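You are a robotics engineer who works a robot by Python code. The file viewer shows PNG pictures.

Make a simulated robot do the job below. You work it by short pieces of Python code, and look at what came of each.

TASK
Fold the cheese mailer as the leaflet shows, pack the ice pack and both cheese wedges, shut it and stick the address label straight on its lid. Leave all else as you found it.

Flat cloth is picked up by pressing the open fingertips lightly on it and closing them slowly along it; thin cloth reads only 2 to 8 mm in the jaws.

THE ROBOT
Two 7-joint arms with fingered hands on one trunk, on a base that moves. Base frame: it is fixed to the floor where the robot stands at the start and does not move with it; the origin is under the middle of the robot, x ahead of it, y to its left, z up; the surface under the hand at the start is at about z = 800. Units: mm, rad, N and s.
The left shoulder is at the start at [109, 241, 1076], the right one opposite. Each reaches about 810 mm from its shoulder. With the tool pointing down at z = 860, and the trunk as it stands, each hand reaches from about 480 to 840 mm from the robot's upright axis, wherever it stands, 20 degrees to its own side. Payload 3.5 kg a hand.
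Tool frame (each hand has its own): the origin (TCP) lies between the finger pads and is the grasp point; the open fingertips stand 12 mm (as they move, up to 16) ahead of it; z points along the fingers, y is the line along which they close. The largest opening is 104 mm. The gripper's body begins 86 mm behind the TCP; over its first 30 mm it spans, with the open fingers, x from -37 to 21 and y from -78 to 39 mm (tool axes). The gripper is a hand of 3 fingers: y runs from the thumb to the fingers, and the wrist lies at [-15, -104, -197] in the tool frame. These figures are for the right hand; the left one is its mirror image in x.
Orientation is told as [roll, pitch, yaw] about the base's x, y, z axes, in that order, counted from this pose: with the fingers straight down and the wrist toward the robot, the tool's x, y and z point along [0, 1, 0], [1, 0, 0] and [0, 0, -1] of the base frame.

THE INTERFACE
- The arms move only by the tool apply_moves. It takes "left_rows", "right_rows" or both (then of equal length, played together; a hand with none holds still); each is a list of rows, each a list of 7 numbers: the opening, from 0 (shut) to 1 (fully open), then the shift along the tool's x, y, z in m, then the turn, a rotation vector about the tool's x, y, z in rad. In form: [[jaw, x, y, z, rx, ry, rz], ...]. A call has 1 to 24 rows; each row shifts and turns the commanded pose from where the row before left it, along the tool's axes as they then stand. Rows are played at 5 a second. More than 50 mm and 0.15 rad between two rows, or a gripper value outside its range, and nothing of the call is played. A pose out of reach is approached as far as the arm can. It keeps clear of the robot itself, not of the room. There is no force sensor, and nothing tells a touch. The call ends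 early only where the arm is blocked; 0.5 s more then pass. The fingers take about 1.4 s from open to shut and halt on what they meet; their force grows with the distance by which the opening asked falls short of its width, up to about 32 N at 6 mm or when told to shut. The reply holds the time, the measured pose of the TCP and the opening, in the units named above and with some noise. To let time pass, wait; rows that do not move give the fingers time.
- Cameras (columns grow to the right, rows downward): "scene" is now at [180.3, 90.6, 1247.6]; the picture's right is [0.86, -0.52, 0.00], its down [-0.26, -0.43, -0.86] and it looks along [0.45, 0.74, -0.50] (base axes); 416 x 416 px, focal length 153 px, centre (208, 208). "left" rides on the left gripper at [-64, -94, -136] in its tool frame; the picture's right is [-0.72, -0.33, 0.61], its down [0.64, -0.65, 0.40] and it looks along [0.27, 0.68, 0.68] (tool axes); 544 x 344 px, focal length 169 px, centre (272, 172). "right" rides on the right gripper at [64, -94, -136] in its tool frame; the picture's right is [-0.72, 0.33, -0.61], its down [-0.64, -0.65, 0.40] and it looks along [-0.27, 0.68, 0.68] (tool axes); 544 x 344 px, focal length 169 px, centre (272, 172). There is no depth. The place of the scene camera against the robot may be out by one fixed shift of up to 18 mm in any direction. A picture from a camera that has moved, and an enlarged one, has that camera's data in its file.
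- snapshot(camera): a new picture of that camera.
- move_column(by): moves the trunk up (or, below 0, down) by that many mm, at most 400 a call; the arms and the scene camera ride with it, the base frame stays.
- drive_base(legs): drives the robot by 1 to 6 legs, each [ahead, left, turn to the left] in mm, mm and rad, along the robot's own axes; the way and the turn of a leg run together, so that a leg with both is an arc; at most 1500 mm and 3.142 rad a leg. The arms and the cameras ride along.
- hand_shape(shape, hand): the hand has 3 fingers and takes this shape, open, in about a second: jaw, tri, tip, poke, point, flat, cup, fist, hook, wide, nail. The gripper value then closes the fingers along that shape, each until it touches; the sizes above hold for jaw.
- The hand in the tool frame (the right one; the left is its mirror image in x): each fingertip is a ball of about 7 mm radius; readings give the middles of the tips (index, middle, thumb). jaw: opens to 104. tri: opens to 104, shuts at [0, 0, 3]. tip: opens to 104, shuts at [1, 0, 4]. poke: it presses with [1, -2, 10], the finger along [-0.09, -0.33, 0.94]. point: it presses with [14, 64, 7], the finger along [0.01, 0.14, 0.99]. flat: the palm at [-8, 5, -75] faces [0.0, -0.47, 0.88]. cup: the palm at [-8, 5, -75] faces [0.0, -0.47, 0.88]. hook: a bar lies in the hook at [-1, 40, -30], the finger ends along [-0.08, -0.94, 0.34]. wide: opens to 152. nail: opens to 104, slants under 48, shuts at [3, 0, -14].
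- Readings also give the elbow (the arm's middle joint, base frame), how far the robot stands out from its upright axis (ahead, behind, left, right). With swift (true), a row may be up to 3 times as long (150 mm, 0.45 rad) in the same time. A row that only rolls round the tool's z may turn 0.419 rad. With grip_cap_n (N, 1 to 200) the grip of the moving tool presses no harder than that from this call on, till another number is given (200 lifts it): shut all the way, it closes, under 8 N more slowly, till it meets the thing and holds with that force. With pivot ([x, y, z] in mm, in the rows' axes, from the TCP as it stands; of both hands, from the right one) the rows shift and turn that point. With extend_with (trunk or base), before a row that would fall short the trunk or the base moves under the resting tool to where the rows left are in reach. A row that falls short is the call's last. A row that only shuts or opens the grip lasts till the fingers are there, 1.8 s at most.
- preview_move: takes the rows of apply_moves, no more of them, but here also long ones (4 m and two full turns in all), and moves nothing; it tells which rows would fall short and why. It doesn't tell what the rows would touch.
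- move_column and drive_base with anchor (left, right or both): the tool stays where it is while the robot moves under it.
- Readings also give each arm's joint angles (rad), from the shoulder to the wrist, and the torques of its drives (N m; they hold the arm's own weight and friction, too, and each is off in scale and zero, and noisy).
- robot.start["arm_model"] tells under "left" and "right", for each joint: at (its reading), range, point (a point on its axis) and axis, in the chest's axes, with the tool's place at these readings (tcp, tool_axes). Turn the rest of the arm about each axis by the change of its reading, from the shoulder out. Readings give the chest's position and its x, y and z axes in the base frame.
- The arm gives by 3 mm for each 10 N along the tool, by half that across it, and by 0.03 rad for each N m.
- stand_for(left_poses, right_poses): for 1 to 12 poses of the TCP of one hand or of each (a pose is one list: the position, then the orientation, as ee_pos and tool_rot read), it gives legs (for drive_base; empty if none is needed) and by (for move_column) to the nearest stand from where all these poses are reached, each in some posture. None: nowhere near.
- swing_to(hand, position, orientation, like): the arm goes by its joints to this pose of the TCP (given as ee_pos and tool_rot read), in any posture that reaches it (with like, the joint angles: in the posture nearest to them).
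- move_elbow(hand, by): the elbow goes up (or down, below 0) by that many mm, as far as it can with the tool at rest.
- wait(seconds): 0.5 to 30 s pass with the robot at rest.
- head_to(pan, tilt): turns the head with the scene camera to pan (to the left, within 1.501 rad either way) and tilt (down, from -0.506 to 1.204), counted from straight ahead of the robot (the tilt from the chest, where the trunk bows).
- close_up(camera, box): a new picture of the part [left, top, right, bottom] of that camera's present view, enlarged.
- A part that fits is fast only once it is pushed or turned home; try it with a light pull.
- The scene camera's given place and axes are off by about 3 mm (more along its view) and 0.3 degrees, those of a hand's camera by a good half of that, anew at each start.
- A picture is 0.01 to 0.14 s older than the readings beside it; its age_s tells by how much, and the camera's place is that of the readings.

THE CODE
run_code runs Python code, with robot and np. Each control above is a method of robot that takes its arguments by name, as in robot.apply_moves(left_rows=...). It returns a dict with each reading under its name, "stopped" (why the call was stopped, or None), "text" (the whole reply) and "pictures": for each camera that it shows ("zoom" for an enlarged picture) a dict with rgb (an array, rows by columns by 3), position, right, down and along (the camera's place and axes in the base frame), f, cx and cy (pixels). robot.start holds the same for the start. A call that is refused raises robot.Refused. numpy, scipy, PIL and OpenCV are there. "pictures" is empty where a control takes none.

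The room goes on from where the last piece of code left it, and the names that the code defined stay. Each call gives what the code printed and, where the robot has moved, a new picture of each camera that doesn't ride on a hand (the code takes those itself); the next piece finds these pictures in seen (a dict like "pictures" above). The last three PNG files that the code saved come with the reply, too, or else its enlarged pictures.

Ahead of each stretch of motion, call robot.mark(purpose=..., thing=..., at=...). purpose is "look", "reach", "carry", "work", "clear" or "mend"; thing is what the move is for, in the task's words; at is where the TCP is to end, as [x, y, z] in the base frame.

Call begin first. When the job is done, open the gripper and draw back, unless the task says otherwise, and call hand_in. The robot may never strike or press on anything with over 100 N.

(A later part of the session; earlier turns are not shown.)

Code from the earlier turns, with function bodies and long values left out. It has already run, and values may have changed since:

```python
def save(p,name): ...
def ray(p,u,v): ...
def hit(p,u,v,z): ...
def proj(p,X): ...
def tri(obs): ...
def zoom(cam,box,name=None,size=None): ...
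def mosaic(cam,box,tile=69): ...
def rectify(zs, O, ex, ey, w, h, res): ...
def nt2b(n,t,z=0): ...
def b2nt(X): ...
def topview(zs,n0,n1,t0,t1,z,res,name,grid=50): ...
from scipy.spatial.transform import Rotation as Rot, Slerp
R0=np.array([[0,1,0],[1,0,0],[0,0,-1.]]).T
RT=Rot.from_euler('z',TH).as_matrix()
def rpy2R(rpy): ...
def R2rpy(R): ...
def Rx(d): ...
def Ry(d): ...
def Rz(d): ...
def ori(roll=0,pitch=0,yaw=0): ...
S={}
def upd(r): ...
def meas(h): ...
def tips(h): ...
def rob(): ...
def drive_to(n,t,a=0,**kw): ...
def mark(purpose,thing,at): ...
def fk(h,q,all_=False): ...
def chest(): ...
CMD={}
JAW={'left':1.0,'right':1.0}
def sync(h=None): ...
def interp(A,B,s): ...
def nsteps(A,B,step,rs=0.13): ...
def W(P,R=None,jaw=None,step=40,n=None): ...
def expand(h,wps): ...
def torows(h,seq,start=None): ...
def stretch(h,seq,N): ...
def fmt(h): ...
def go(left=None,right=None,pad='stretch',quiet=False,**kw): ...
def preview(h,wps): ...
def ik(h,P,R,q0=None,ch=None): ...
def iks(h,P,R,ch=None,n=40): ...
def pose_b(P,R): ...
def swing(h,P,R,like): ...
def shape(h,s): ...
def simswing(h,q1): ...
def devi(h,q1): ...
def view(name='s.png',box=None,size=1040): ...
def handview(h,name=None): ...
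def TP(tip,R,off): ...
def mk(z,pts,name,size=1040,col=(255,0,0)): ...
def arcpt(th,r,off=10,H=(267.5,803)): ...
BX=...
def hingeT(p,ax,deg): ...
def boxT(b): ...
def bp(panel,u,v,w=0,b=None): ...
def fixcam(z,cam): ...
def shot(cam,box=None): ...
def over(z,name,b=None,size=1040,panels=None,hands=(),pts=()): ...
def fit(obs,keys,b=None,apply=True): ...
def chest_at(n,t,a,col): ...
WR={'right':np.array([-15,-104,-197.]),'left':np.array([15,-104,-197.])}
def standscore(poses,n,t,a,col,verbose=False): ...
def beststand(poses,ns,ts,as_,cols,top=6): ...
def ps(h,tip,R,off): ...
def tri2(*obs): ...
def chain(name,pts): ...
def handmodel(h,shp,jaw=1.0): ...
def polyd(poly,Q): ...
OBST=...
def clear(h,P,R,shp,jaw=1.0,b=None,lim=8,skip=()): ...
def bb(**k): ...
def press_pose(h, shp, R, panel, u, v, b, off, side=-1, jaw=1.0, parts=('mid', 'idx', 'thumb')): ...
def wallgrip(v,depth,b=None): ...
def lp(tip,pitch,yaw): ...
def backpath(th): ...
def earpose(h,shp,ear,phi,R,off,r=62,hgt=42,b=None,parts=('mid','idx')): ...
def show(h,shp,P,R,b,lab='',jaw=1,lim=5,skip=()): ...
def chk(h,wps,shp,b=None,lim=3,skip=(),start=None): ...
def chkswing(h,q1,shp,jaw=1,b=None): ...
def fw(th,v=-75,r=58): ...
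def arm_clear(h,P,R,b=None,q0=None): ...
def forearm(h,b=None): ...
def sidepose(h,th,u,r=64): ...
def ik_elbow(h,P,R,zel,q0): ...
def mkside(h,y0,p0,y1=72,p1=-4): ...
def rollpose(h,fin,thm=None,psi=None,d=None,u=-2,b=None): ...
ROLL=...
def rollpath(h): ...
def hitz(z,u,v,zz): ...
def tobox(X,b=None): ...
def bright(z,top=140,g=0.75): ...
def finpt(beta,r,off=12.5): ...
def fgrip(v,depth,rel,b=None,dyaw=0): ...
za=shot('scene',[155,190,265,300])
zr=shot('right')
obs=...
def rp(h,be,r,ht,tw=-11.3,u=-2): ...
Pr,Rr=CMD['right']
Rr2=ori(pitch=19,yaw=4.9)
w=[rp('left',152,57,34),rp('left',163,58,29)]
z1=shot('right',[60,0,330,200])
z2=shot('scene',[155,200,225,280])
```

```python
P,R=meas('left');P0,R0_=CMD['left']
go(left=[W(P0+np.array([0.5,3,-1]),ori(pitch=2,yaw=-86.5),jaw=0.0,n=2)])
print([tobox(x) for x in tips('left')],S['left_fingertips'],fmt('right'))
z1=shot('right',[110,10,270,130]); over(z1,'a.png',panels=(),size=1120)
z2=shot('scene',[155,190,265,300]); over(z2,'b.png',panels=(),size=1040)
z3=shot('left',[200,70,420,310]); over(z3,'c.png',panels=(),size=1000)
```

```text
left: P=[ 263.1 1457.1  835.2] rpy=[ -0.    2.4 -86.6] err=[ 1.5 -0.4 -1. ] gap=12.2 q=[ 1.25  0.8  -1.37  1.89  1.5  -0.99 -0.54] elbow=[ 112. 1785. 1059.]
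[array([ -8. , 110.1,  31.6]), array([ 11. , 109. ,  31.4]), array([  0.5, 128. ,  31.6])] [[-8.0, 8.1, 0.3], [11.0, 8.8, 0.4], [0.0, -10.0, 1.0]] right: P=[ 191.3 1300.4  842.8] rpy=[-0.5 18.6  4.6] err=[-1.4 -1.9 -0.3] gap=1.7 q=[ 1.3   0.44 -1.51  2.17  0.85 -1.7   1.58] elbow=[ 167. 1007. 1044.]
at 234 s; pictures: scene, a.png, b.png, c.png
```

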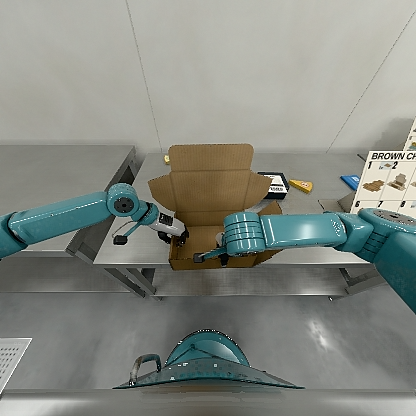

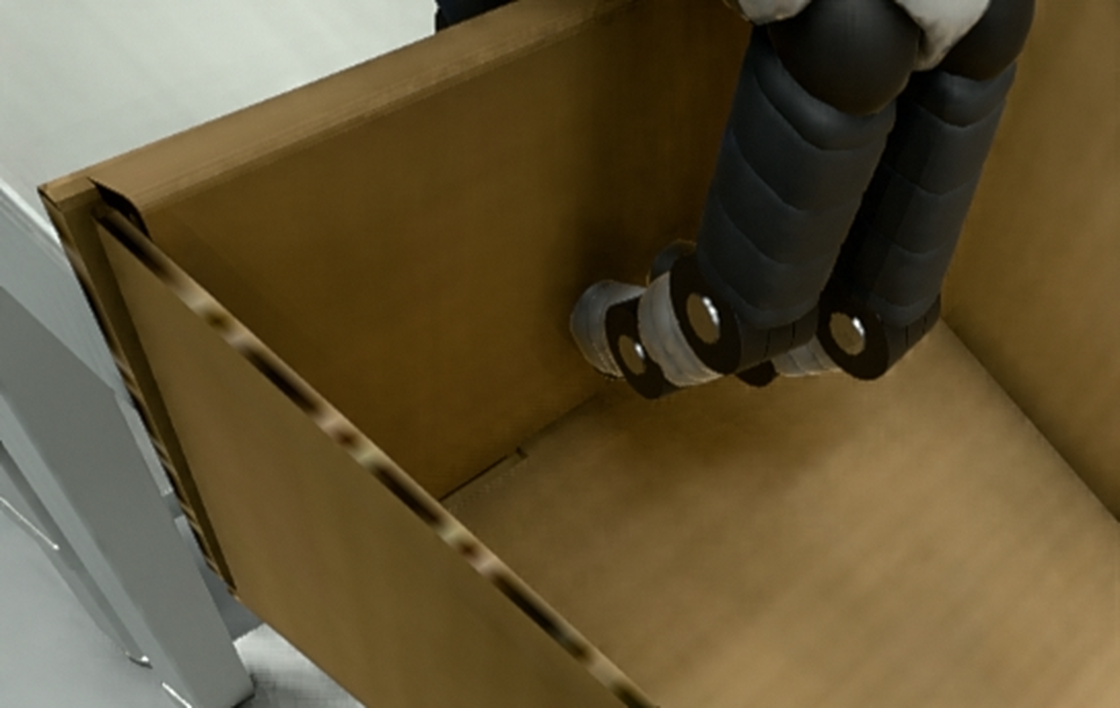

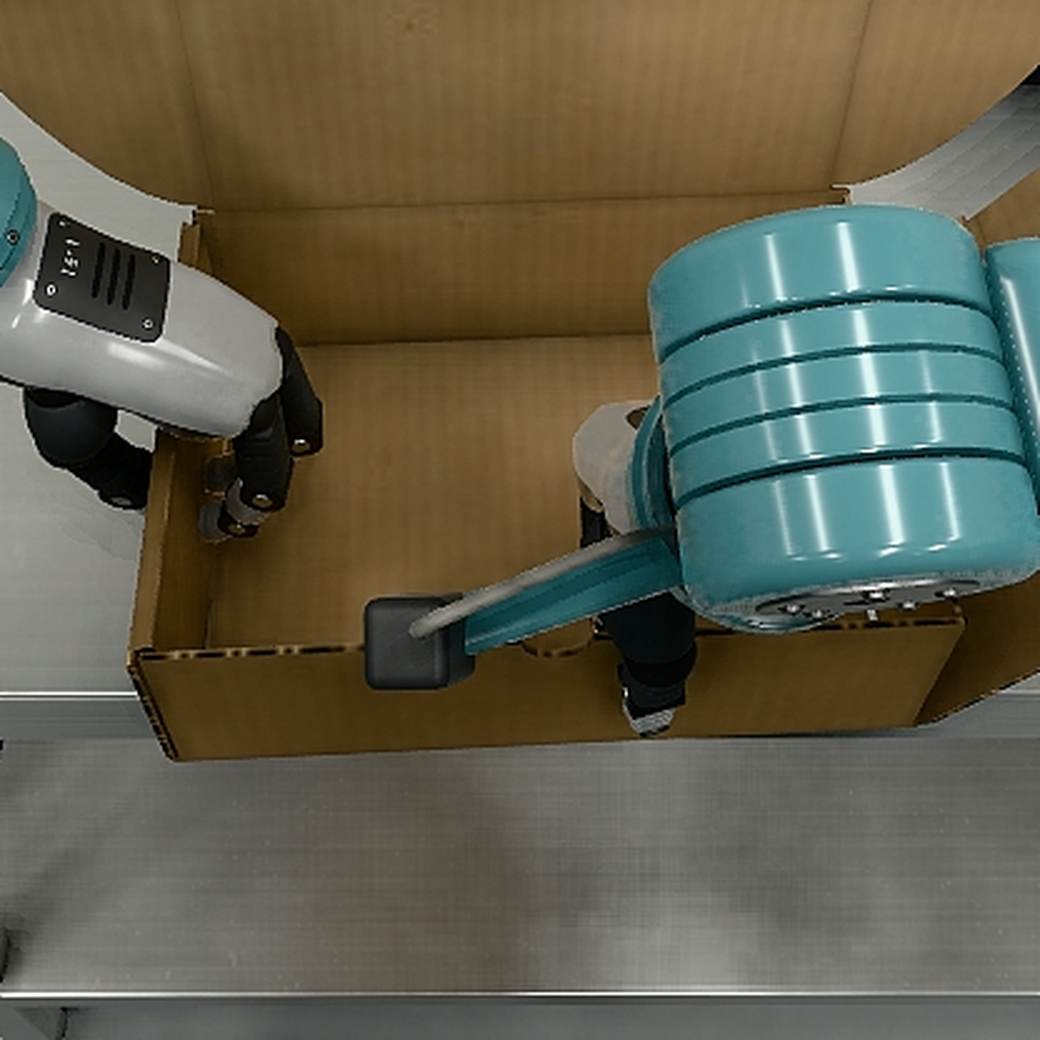

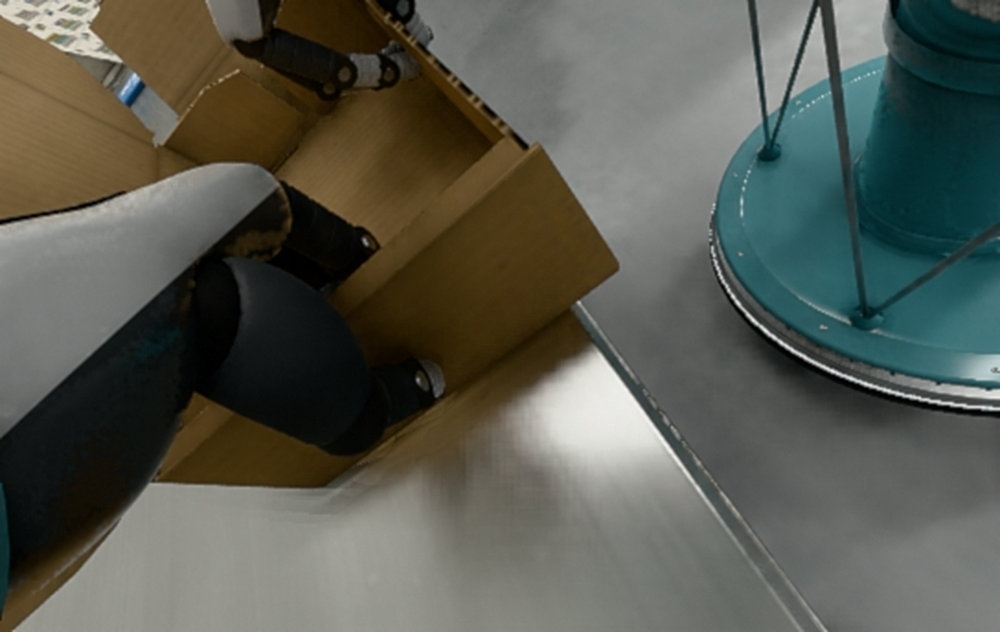

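```python
obs=[(z2,'front',(-163,123),(136,656)),(z2,'base',(-85.5,123),(177,760)),(z2,'back',(163,123),(193,211)),(z2,'back',(163,-123),(849,189)),(z2,'front',(-163,-123),(964,621)),(z2,'base',(-85.5,-123),(916,724)),(z2,'sR',(84,-205.5),(965,218))]
BX.update(yaw=2.5,t=1335,sL=90,kL=90,iL=90)
fit(obs,['n','t','yaw','front','back','sR'])
zs=shot('scene',[300,100,416,240]);over(zs,'a.png',panels=(),size=928)
z3=shot('left',[200,50,320,130]); over(z3,'b.png',panels=('eBR','eFR','sR','iR','back'),size=1080)
pre,roll=rollpath('right')
for w in pre+roll[::3]: show('right','jaw',w['P'],w['R'],BX,jaw=w['jaw'],lim=0,skip=('sR','kR','iR','eFR','eBR'));print('   wrist',(w['P']+w['R']@WR['right']).round())
```

```text
{'n': 273.0, 't': 1333.6, 'yaw': 2.5, 'front': 90.6, 'back': 86.2, 'sR': 55.4} resid mm [ 1.7  0.3  2.5 -0.1  1.3  0.4 -1.4  0.3 -1.1  0.2 -3.   1.   0.  -0.1]
 [ 282. 1091.  901.] ik0 [ 1.3  1.1 -1.6  1.3 -0.2  1.3  1.2] flange/LEAFLET:-7
   wrist [306. 883. 977.]
 [ 281. 1113.  909.] ik0 [ 1.3  1.1 -1.6  1.4 -0.2  1.3  1.2] 
   wrist [305. 903. 978.]
 [ 279. 1142.  914.] ik0 [ 1.3  1.1 -1.5  1.4 -0.1  1.2  1.2] 
   wrist [304. 928. 973.]
 [ 278. 1170.  916.] ik0 [ 1.2  1.  -1.5  1.5 -0.1  1.2  1.2] 
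   wrist [303. 953. 963.]
 [ 277. 1193.  914.] ik0 [ 1.2  1.  -1.5  1.5 -0.1  1.1  1.1] 
   wrist [302. 975. 957.]
 [ 276. 1212.  907.] ik0 [ 1.2  1.  -1.5  1.5 -0.1  1.1  1.1] 
   wrist [301. 994. 946.]
 [ 276. 1228.  881.] ik0 [ 1.4  1.  -1.7  1.7 -0.4  0.8  1.4] 
   wrist [ 299. 1037.  994.]
 [ 276. 1227.  854.] ik0 [ 1.   0.8 -0.9  1.8  1.6 -1.2 -0.9] 
   wrist [ 296. 1098. 1035.]
 [ 276. 1212.  831.] ik0 [ 1.1  0.8 -1.2  1.8  1.5 -1.2 -0.8] 
   wrist [ 295. 1120. 1034.]
at 234 s; pictures: a.png, b.png
```

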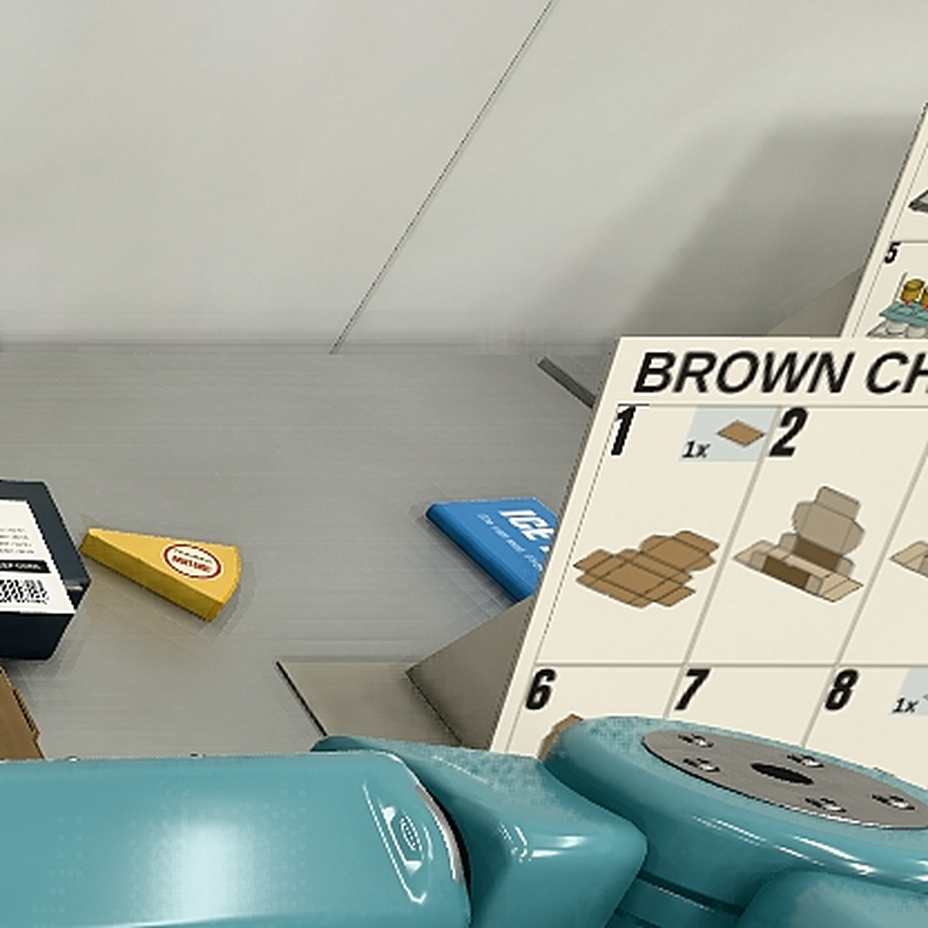

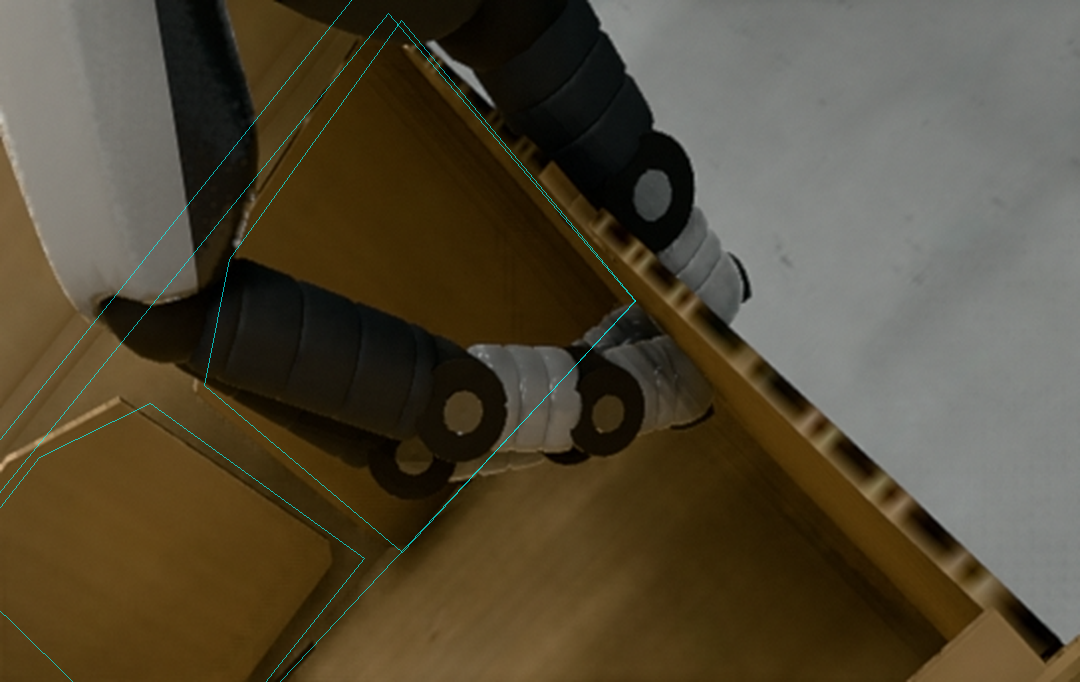

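```python
def hitp(z,u,v,axis,val):
    d=RT.T@ray(z,u/z['k'],v/z['k']);o=RT.T@np.asarray(z['position']);return o+d*(val-o[axis])/d[axis]
print(hitz(zs,620,338,1070).round(),[hitp(zs,u,v,1,tt).round() for tt in (842,830) for u,v in((620,338),(492,748))],hitz(zs,277,662,802).round())
print('yellow',[hitz(zs,u,v,zz).round() for u,v,zz in((82,550,800),(210,620,800),(90,528,825),(240,545,825),(221,604,825))])
print('ice',[hitz(zs,u,v,zz).round() for u,v,zz in((428,517,800),(515,603,800),(436,503,822),(530,497,822))])
z=shot('scene',[215,175,305,265]);over(z,'a.png',panels=('sR','kR','iR'),size=900)
print(RT.T@np.array(z['position']))
```

```text
[ 438.  863. 1070.] [array([ 457.,  842., 1060.]), array([354., 842., 882.]), array([ 468.,  830., 1054.]), array([362., 830., 872.])] [497. 846. 802.]
yellow [array([619., 936., 800.]), array([541., 872., 800.]), array([614., 942., 825.]), array([594., 839., 825.]), array([530., 881., 825.])]
ice [array([660., 647., 800.]), array([559., 642., 800.]), array([649., 662., 822.]), array([656., 585., 822.])]
[   8.292 1346.123 1300.8  ]
at 234 s; pictures: a.png
```

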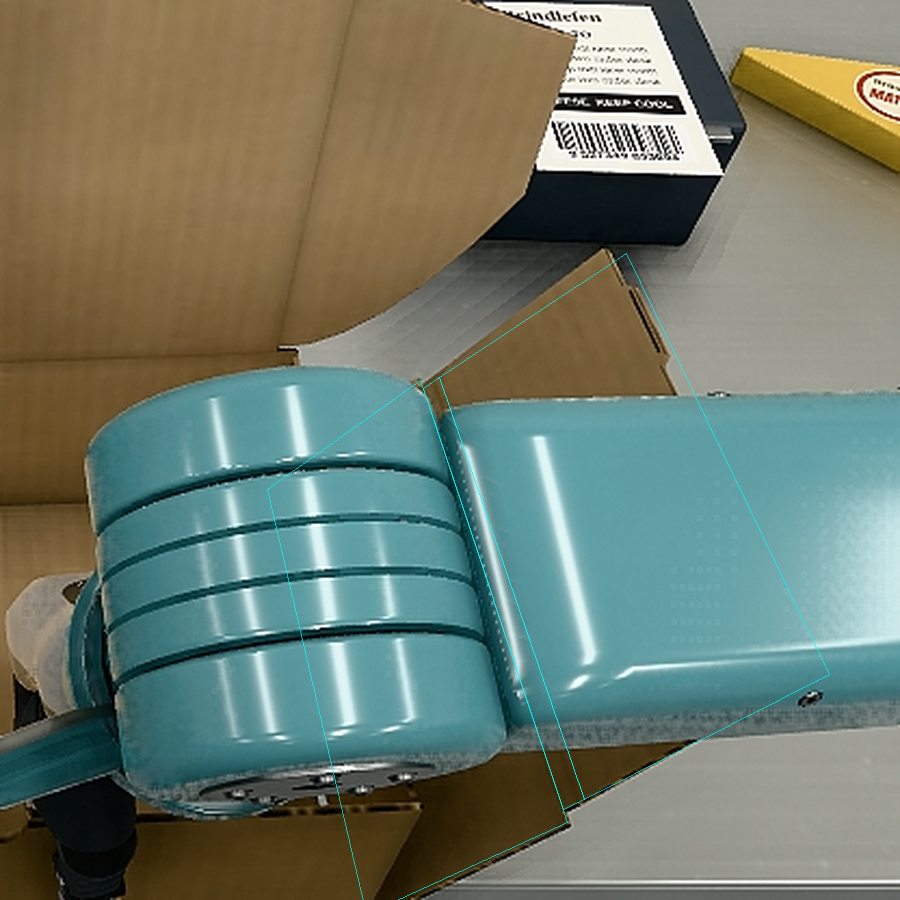

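```python
BX.update(sR=57,kR=2,iR=2,t=1333.0,eBR=85,eFR=86)
del OBST['leaflet']
OBST.update(leaf1=((298,420,800),(520,862,890)),leaf2=((343,420,890),(520,862,980)),leaf3=((390,420,980),(520,865,1075)))
pre,roll=rollpath('right')
P0=CMD['right'][0]
path=[W(P0+[2,0,45],ori(pitch=10,yaw=6),jaw=0.7),W((165,1275,925),ori(pitch=0,yaw=22),jaw=0.55),W((135,1180,925),ori(pitch=-20,yaw=55),jaw=0.42),W((170,1095,905),ori(pitch=-36,yaw=82),jaw=0.41),W((235,1080,898),ori(pitch=-42,yaw=91),jaw=0.41),pre[0]]
old=JAW['right'];JAW['right']=1.0
chk('right',path,'jaw',lim=15)
q=None
for s in expand('right',path+pre[1:]+roll)[::2]:
    q,e,el=ik('right',s[0],s[1],q0=q);print(s[0].round(),q.round(2),round(e),el.round())
JAW['right']=old
preview('right',path+pre[1:]+roll)
```

```text
chk right {'mid/iR': (4.0, '33/43'), 'idx/iR': (8.0, '35/43'), 'flange/LEAF2': (-6.0, '43/43')}
[ 194. 1302.  866.] [ 1.68  0.41 -1.82  2.24  0.97 -1.48  1.81] 0 [ 194. 1012. 1137.]
[ 185. 1293.  900.] [ 1.82  0.45 -1.87  2.42  0.9  -1.48  1.87] 0 [ 191. 1002. 1175.]
[ 165. 1275.  925.] [ 1.76  0.55 -1.75  2.51  0.88 -1.5   1.64] 22 [ 179.  974. 1162.]
[ 155. 1243.  925.] [ 1.25  0.86 -1.27  2.51  0.88 -1.35  0.98] 50 [ 104.  896. 1068.]
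[ 145. 1212.  925.] [ 0.95  1.3  -1.11  2.51  1.07 -0.7   0.42] 54 [ -10.  823. 1096.]
[ 135. 1180.  925.] [ 0.72  1.61 -1.08  2.51  1.6  -0.24 -0.4 ] 35 [ -73.  805. 1155.]
[ 149. 1146.  917.] [ 1.41  1.69 -1.79  2.44  2.37 -0.32 -1.32] 0 [-103.  805. 1158.]
[ 163. 1112.  909.] [ 1.57  1.63 -1.96  2.15  2.82 -0.7  -1.85] 0 [ -86.  805. 1148.]
[ 202. 1088.  902.] [ 0.11  0.97  0.    1.78  2.28 -1.37 -1.45] 0 [-74. 859. 989.]
[ 247. 1083.  899.] [ 0.43  0.86 -0.17  1.48  2.25 -1.57 -1.49] 0 [-13. 883. 973.]
[ 270. 1088.  900.] [ 0.56  0.83 -0.27  1.38  2.24 -1.58 -1.51] 0 [ 13. 890. 978.]
[ 281. 1102.  905.] [ 0.61  0.79 -0.3   1.35  2.24 -1.58 -1.49] 0 [ 26. 899. 975.]
[ 280. 1122.  911.] [ 0.58  0.75 -0.27  1.4   2.22 -1.55 -1.45] 0 [ 25. 908. 965.]
[ 279. 1142.  914.] [ 0.56  0.7  -0.24  1.44  2.2  -1.53 -1.42] 0 [ 25. 919. 954.]
[ 279. 1160.  916.] [ 0.55  0.65 -0.22  1.46  2.18 -1.51 -1.41] 0 [ 24. 931. 944.]
[ 278. 1181.  915.] [ 0.53  0.6  -0.22  1.49  2.15 -1.49 -1.39] 0 [ 24. 943. 934.]
[ 277. 1202.  911.] [ 0.52  0.55 -0.22  1.51  2.12 -1.46 -1.39] 0 [ 24. 956. 926.]
[ 276. 1218.  899.] [ 0.54  0.56 -0.29  1.57  2.04 -1.4  -1.34] 0 [ 27. 953. 929.]
[ 276. 1228.  881.] [ 0.63  0.65 -0.47  1.67  1.88 -1.29 -1.2 ] 0 [ 42. 935. 950.]
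[ 276. 1229.  872.] [ 0.72  0.7  -0.6   1.72  1.8  -1.24 -1.1 ] 0 [ 54. 925. 968.]
[ 276. 1229.  863.] [ 0.83  0.74 -0.75  1.76  1.72 -1.21 -1.  ] 0 [ 69. 918. 987.]
[ 276. 1227.  854.] [ 0.95  0.76 -0.92  1.79  1.64 -1.19 -0.89] 0 [  85.  916. 1007.]
[ 276. 1217.  836.] [ 1.07  0.77 -1.1   1.79  1.55 -1.19 -0.79] 0 [ 101.  917. 1026.]
right right hand would fall short: row 2, 3, 4, 5, 6, 7, 8, 9, 10, 11 (row 2: joint 4 at its end (1 is at the shoulder); short by 21.0 mm and 0.105 rad; another posture of the arm reaches the last pose; with extend_with the robot looks for a place from which the rows are in reach)
right fingertips at the last pose, as now bent (base frame): [[-89.0, 1245.0, 828.0], [-74.0, 1250.0, 828.0], [-81.0, 1235.0, 830.0]]
at 234 s; pictures: scene
```

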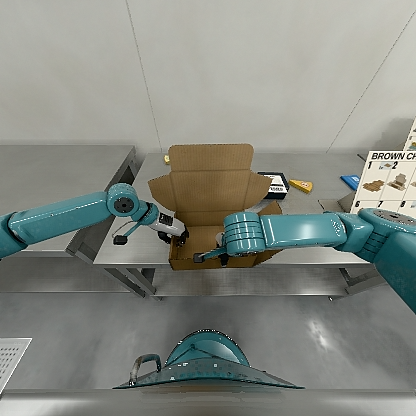

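```python
p0=rollpose('right',(-106,124),psi=42,d=58);pa=rollpose('right',(-100,160),psi=38,d=58)
path=[W(P0+[6,0,48],ori(pitch=10,yaw=10),jaw=0.7),W((235,1270,945),ori(pitch=0,yaw=38),jaw=0.55),W((262,1190,985),ori(pitch=-18,yaw=70),jaw=0.42),W((275,1120,985),ori(pitch=-32,yaw=88),jaw=0.41),pa,p0]
old=JAW['right'];JAW['right']=1.0
chk('right',path,'jaw',lim=15)
q=None
def leafd(X):
    a=np.array([310,862,805.]);b=np.array([445,862,1065.]);u=(b-a)/np.linalg.norm(b-a);Y=np.array(X,float).copy();Y[1]=max(Y[1],862);s=np.clip((Y-a)@u,0,np.linalg.norm(b-a));return np.linalg.norm(Y-a-s*u)
for s in expand('right',path+pre[1:]+roll)[::2]:
    q,e,el=ik('right',s[0],s[1],q0=q);print(s[0].round(),q.round(2),round(e),el.round(),round(leafd(s[0]+s[1]@WR['right'])-48))
JAW['right']=old
r=preview('right',path+pre[1:]+roll)
```

```text
chk right {'flange/LEAF2': (-10.0, '41/41'), 'mid/iR': (9.0, '39/41'), 'idx/iR': (9.0, '39/41')}
[ 196. 1302.  867.] [ 1.67  0.42 -1.8   2.24  0.97 -1.47  1.76] 0 [ 193. 1009. 1136.] 452
[ 208. 1294.  905.] [ 1.76  0.51 -1.79  2.35  0.92 -1.41  1.63] 0 [ 184.  984. 1162.] 443
[ 226. 1278.  932.] [ 1.71  0.7  -1.66  2.38  0.92 -1.28  1.25] 0 [ 156.  935. 1152.] 409
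[ 240. 1254.  953.] [ 1.61  0.92 -1.5   2.39  1.01 -1.07  0.82] 0 [ 113.  886. 1136.] 361
[ 251. 1222.  969.] [ 1.5   1.12 -1.37  2.32  1.31 -0.81  0.26] 0 [  60.  848. 1129.] 302
[ 262. 1190.  985.] [ 1.27  1.22 -1.11  2.17  1.82 -0.78 -0.46] 0 [  28.  833. 1114.] 242
[ 268. 1155.  985.] [ 0.76  1.09 -0.49  1.97  2.03 -1.08 -0.86] 0 [  13.  847. 1048.] 181
[ 275. 1120.  985.] [ 0.67  0.92 -0.27  1.72  2.13 -1.41 -1.1 ] 0 [  23.  872. 1010.] 123
[ 278. 1105.  971.] [ 0.66  0.9  -0.25  1.62  2.17 -1.48 -1.2 ] 0 [  23.  876. 1004.] 99
[ 281. 1089.  957.] [ 0.67  0.9  -0.29  1.5   2.22 -1.55 -1.32] 0 [  26.  877. 1003.] 77
[ 282. 1080.  941.] [ 0.67  0.88 -0.31  1.41  2.26 -1.59 -1.41] 0 [  28.  880. 1001.] 60
[ 282. 1078.  922.] [ 0.65  0.86 -0.32  1.34  2.27 -1.6  -1.48] 0 [ 27. 885. 993.] 47
[ 282. 1085.  912.] [ 0.63  0.83 -0.32  1.33  2.26 -1.6  -1.5 ] 0 [ 27. 891. 985.] 40
[ 281. 1104.  910.] [ 0.61  0.79 -0.29  1.37  2.24 -1.57 -1.48] 0 [ 26. 899. 975.] 43
[ 280. 1122.  911.] [ 0.58  0.75 -0.27  1.4   2.22 -1.55 -1.45] 0 [ 25. 908. 965.] 49
[ 279. 1142.  914.] [ 0.56  0.7  -0.24  1.44  2.2  -1.53 -1.42] 0 [ 25. 919. 954.] 58
[ 279. 1160.  916.] [ 0.55  0.65 -0.22  1.46  2.18 -1.51 -1.41] 0 [ 24. 931. 944.] 67
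[ 278. 1181.  915.] [ 0.53  0.6  -0.22  1.49  2.15 -1.49 -1.39] 0 [ 24. 943. 934.] 80
[ 277. 1202.  911.] [ 0.52  0.55 -0.22  1.51  2.12 -1.46 -1.39] 0 [ 24. 956. 926.] 95
[ 276. 1218.  899.] [ 0.54  0.56 -0.29  1.57  2.04 -1.4  -1.34] 0 [ 27. 953. 929.] 117
[ 276. 1228.  881.] [ 0.63  0.65 -0.47  1.67  1.88 -1.29 -1.2 ] 0 [ 42. 935. 950.] 152
[ 276. 1229.  872.] [ 0.72  0.7  -0.6   1.72  1.8  -1.24 -1.1 ] 0 [ 54. 925. 968.] 172
[ 276. 1229.  863.] [ 0.83  0.74 -0.75  1.76  1.72 -1.21 -1.  ] 0 [ 69. 918. 987.] 194
[ 276. 1227.  854.] [ 0.95  0.76 -0.92  1.79  1.64 -1.19 -0.89] 0 [  85.  916. 1007.] 216
[ 276. 1217.  836.] [ 1.07  0.77 -1.1   1.79  1.55 -1.19 -0.79] 0 [ 101.  917. 1026.] 234
right every row is in reach
right fingertips at the last pose, as now bent (base frame): [[-89.0, 1244.0, 828.0], [-74.0, 1250.0, 828.0], [-81.0, 1235.0, 829.0]]
at 234 s; pictures: scene
```

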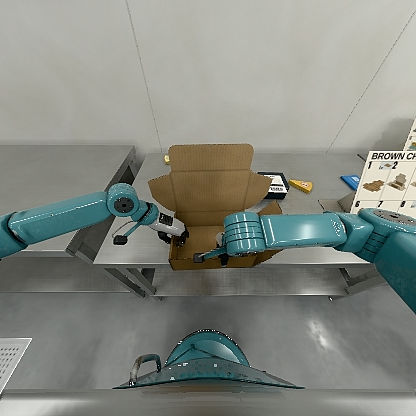

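```python
mark('reach','right inner side panel of the cheese mailer',p0['P'])
shape('right','jaw')
go(right=path)
print(forearm('right'),fmt('left'),[tobox(x) for x in tips('right')])
z2=shot('scene',[160,170,300,290]); over(z2,'a.png',hands=('right',),size=1120)
z3=shot('left',[190,40,330,140]); over(z3,'b.png',panels=('eBR','eFR','sR','iR','back','front'),hands=('right',),size=1120)
```

```text
right jaw [[5.9, 54.8, 4.1], [-11.8, 55.4, 4.8], [0.0, -52.9, 3.9]] 98.2 None
right: P=[ 281.4 1077.7  913.3] rpy=[ -0.1 -41.8  92.8] err=[-0.8  1.4  0.8] gap=43.7 q=[ 0.94  1.08 -0.96  1.32  2.66 -1.42 -1.74] elbow=[  35.  853. 1051.]
{'leaf1': 59, 'leaf2': -3, 'leaf3': 42} left: P=[ 262.5 1456.8  834.9] rpy=[  0.    2.5 -86.7] err=[ 0.9 -0.7 -1.3] gap=12.3 q=[ 1.26  0.8  -1.37  1.89  1.5  -1.   -0.53] elbow=[ 115. 1785. 1057.] [array([  -8.6, -230.8,  126.8]), array([   8.2, -232.2,  125.7]), array([  -2.2, -275.7,   88.9])]
at 240 s; pictures: scene, a.png, b.png
```

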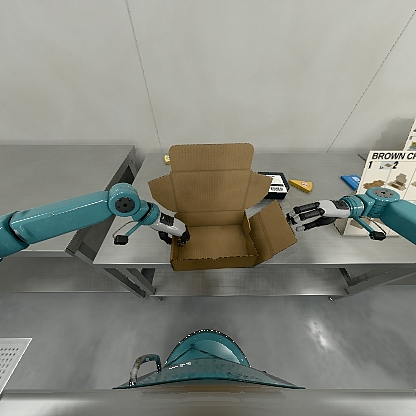

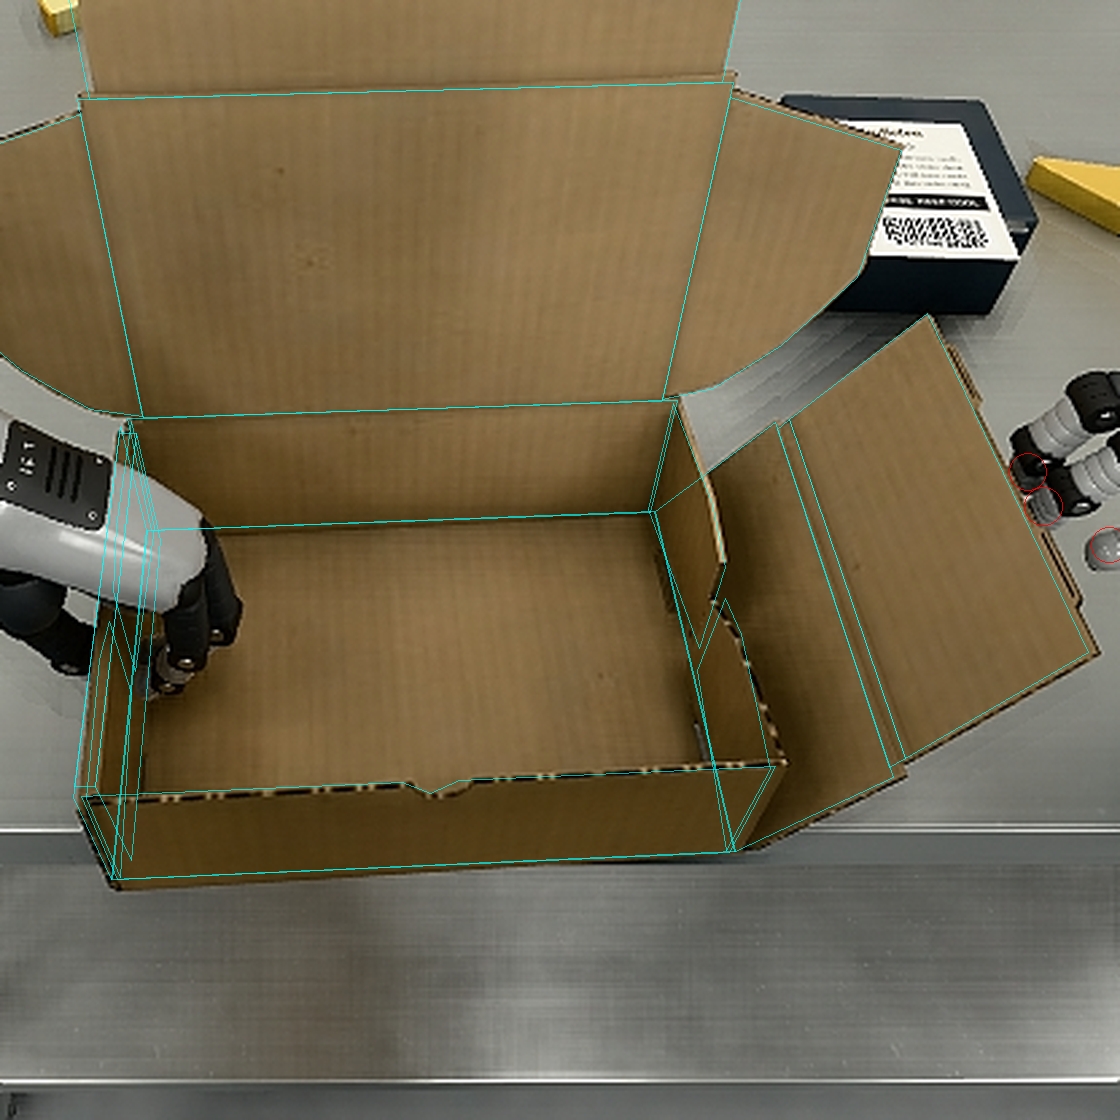

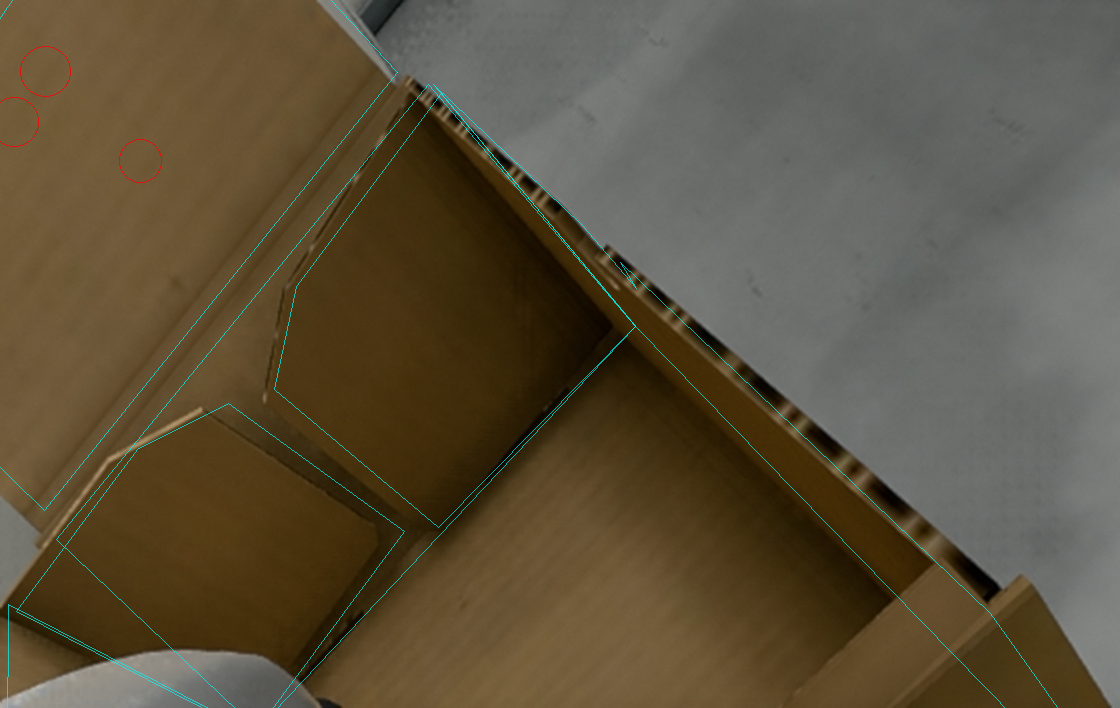

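```python
BX.update(t=1332.5,n=272.6)
pre,_=rollpath('right')
roll=[rp('right',be,r,ht) for be,r,ht in ROLL]
mark('work','right inner side panel of the cheese mailer',roll[-1]['P'])
go(right=pre[1:]+roll[:6])
print(fmt('left'),[tobox(x) for x in tips('right')])
b=bb(sR=90,kR=60,iR=60)
z2=shot('scene',[160,170,300,290]); over(z2,'a.png',b=b,panels=('base','sR','iR'),size=1120)
z3=shot('left',[190,40,330,140]); over(z3,'b.png',b=b,panels=('sR','iR'),size=1120)
```

```text
right: P=[ 274.5 1225.9  866.3] rpy=[ -0.1 -15.   92.7] err=[-0.7 -1.7  2.9] gap=47.1 q=[ 1.03  0.85 -1.05  1.77  1.87 -1.04 -1.02] elbow=[  84.  896. 1028.]
left: P=[ 260.2 1456.8  834.8] rpy=[ -0.1   2.5 -86.7] err=[-1.4 -0.7 -1.4] gap=12.3 q=[ 1.26  0.8  -1.37  1.9   1.5  -1.   -0.53] elbow=[ 115. 1785. 1057.] [array([ -8.6, -77.2,  66.9]), array([  8.4, -73.5,  67.8]), array([  -2.7, -135. ,   52.2])]
at 245 s; pictures: scene, a.png, b.png
```

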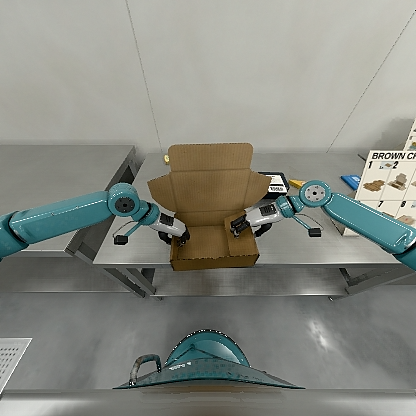

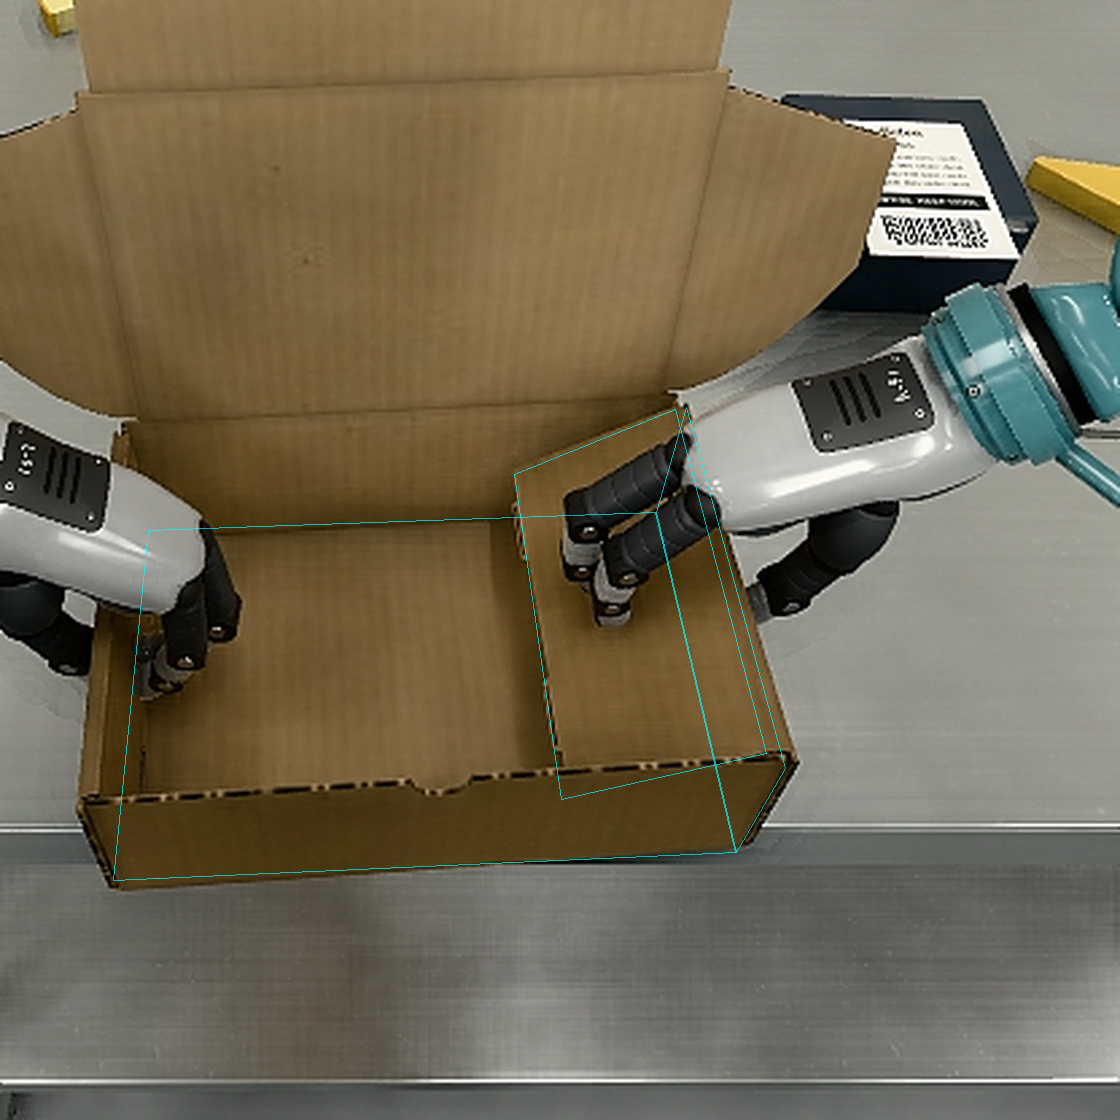

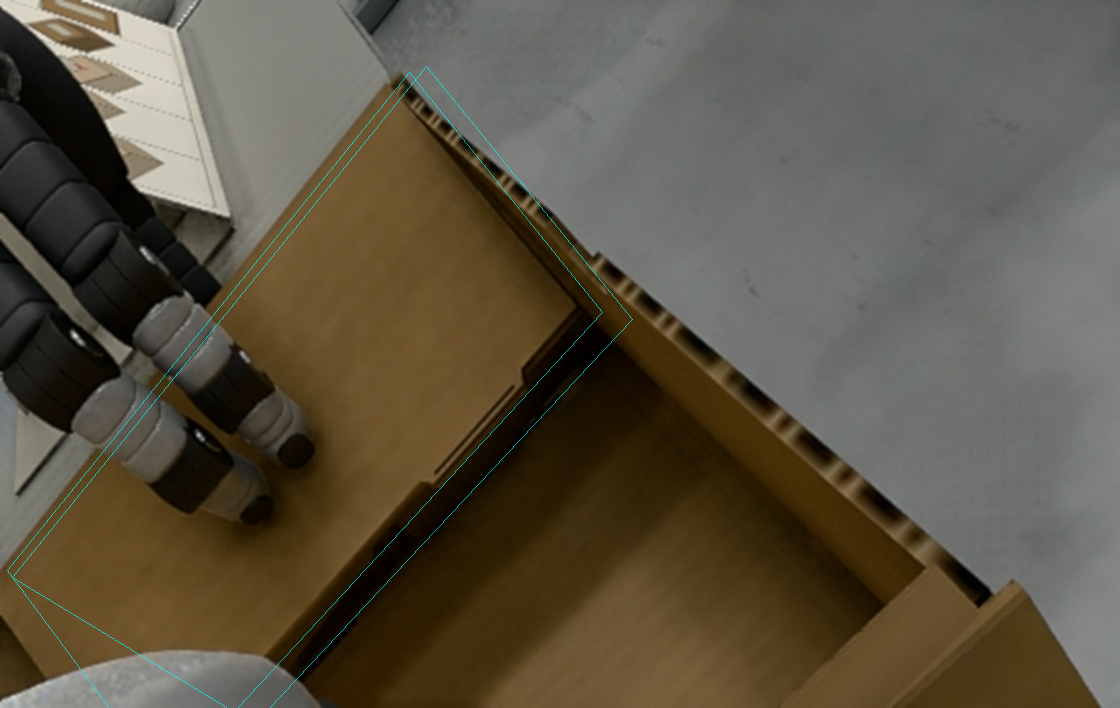

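```python
go(right=[rp('right',135,56,41),rp('right',150,57,35)])
e=meas('right')[0]-CMD['right'][0];print([tobox(x) for x in tips('right')])
if e[2]<6:
    w=rp('right',165,58,30);wf=rollpose('right',(13.5,30),(-11.3,30));wf['jaw']=0.0
    go(right=[w,wf])
    print([tobox(x) for x in tips('right')],fmt('left'))
z2=shot('scene',[160,170,300,290]); over(z2,'a.png',panels=(),size=1120)
z3=shot('left',[190,40,330,140]); over(z3,'b.png',panels=(),size=1120)
z1=shot('right',[214,40,354,140]); over(z1,'c.png',panels=(),size=1120)
```

```text
right: P=[ 275.8 1222.6  844.8] rpy=[-0.2 -2.2 92.4] err=[ 0.4  0.8 -0.2] gap=43.2 q=[ 1.13  0.8  -1.16  1.8   1.64 -1.11 -0.81] elbow=[ 100.  909. 1039.]
[array([ -7.7, -82.1,  38.9]), array([  9.2, -81.4,  39.3]), array([  -1.4, -136.4,   38.4])]
right: P=[ 277.1 1209.4  837. ] rpy=[-0.2  0.2 92.3] err=[ 1.1  0.7 -0.5] gap=26.5 q=[ 1.13  0.81 -1.17  1.79  1.61 -1.13 -0.82] elbow=[ 101.  907. 1040.]
[array([  -5.3, -106.9,   30.8]), array([   9.9, -104.2,   31.4]), array([  -1.6, -137.3,   33.1])] left: P=[ 260.3 1456.3  834.8] rpy=[ -0.1   2.6 -86.7] err=[-1.3 -1.2 -1.4] gap=12.4 q=[ 1.26  0.8  -1.37  1.9   1.5  -1.   -0.53] elbow=[ 115. 1785. 1057.]
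at 248 s; pictures: scene, a.png, b.png, c.png
```

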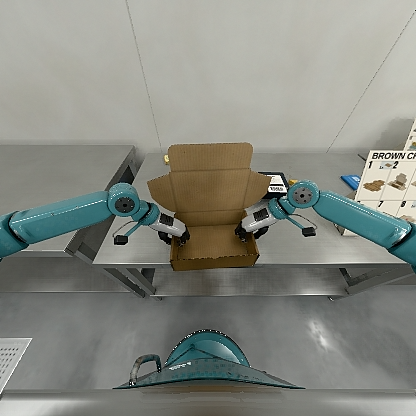

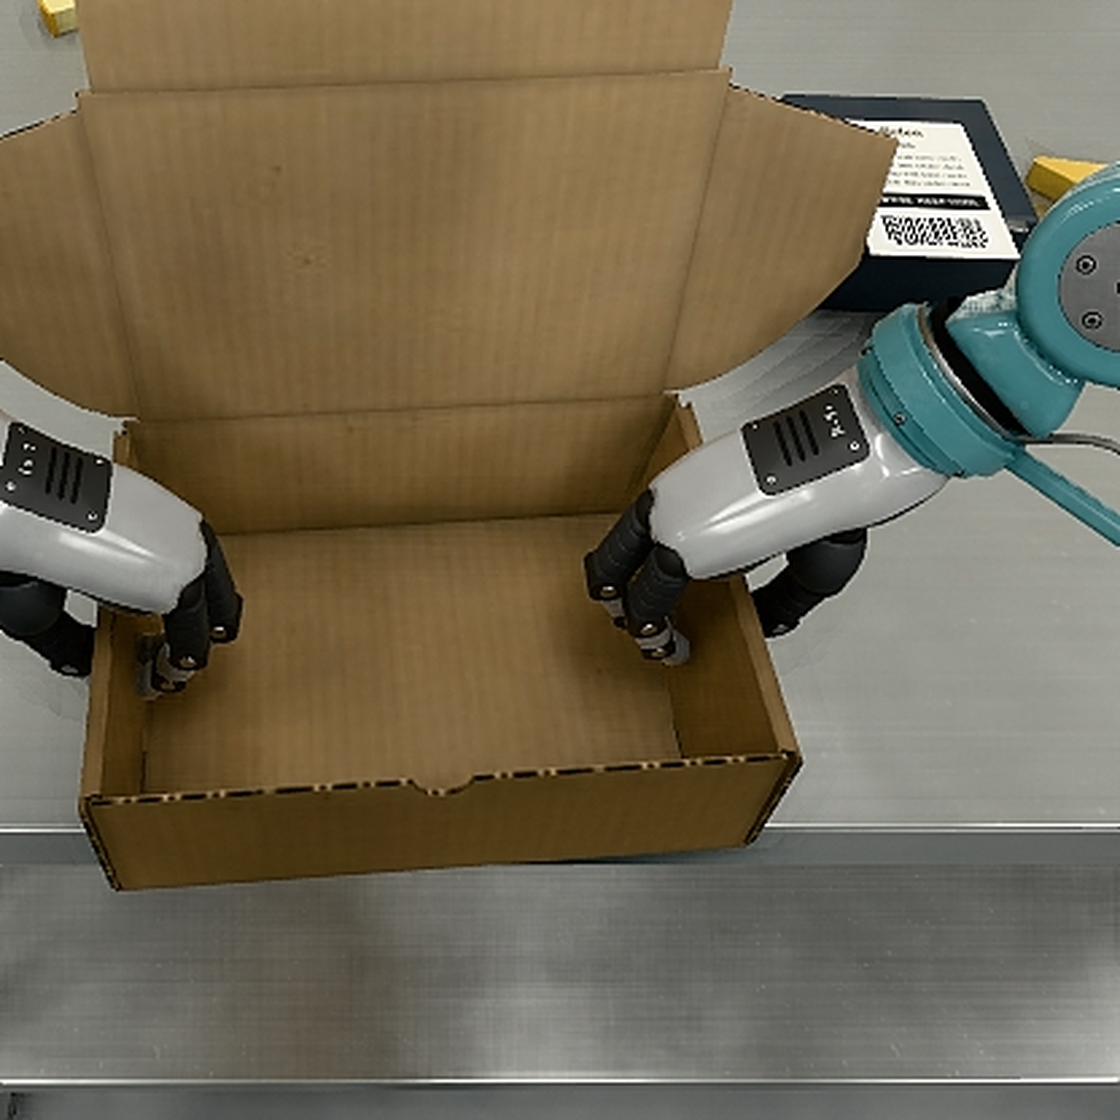

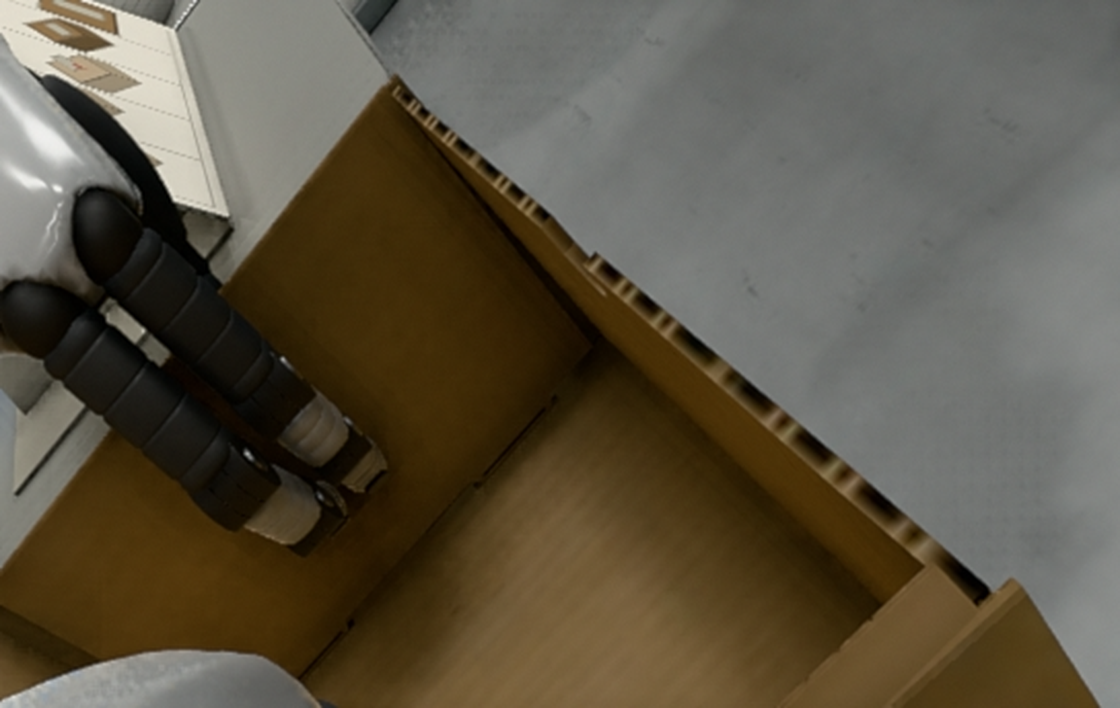

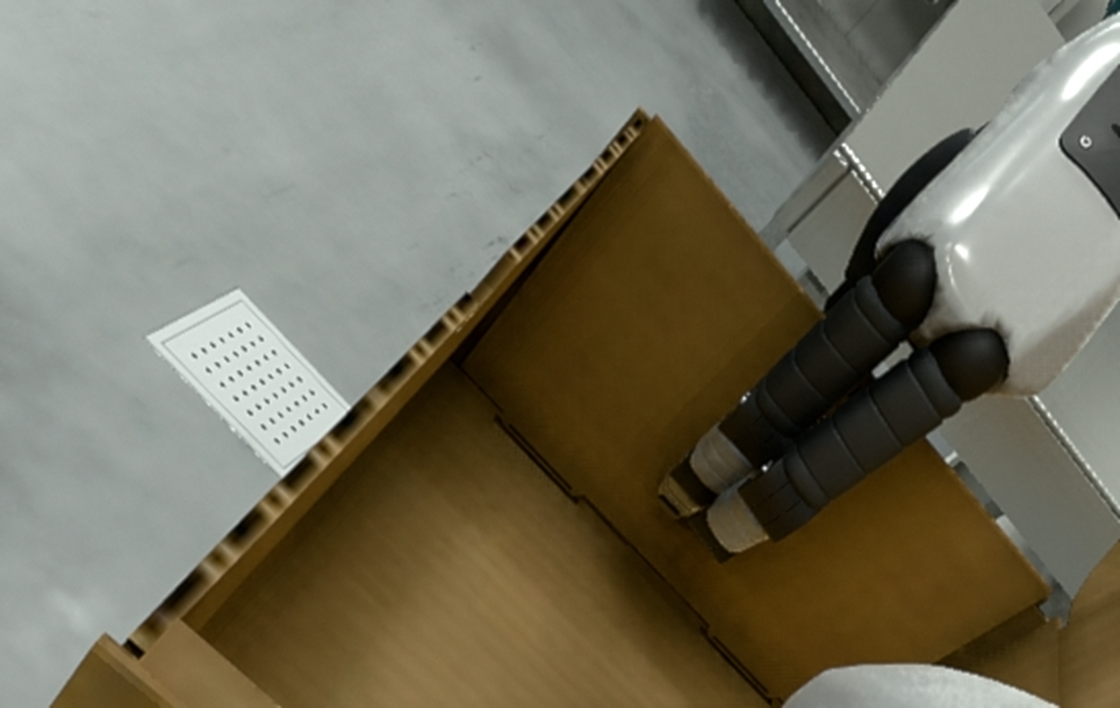

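```python
go(right=[W(None,None,jaw=0.0,n=1)])
print([tobox(x) for x in tips('right')],S['right_fingertips'],fmt('left'))
z2=shot('scene',[160,170,300,290]); over(z2,'a.png',panels=(),size=1120)
z3=shot('left',[200,60,290,130]); over(z3,'b.png',panels=(),size=1080)
z1=shot('right',[254,70,344,140]); over(z1,'c.png',panels=(),size=1080)
```

```text
right: P=[ 278.3 1207.6  838.6] rpy=[-0.3  0.2 92.3] err=[ 2.3 -1.   1.1] gap=9.7 q=[ 1.13  0.82 -1.17  1.79  1.62 -1.13 -0.82] elbow=[  99.  907. 1040.]
[array([  -7.3, -116.8,   32.2]), array([  11.3, -114.4,   33.7]), array([  -0.8, -134.4,   35.2])] [[7.6, 8.2, 3.3], [-11.0, 10.6, 1.9], [1.1, -9.4, 0.4]] left: P=[ 260.3 1457.   834.6] rpy=[ -0.1   2.6 -86.9] err=[-1.3 -0.5 -1.6] gap=12.3 q=[ 1.26  0.8  -1.37  1.9   1.5  -1.   -0.53] elbow=[ 115. 1785. 1057.]
at 249 s; pictures: scene, a.png, b.png, c.png
```

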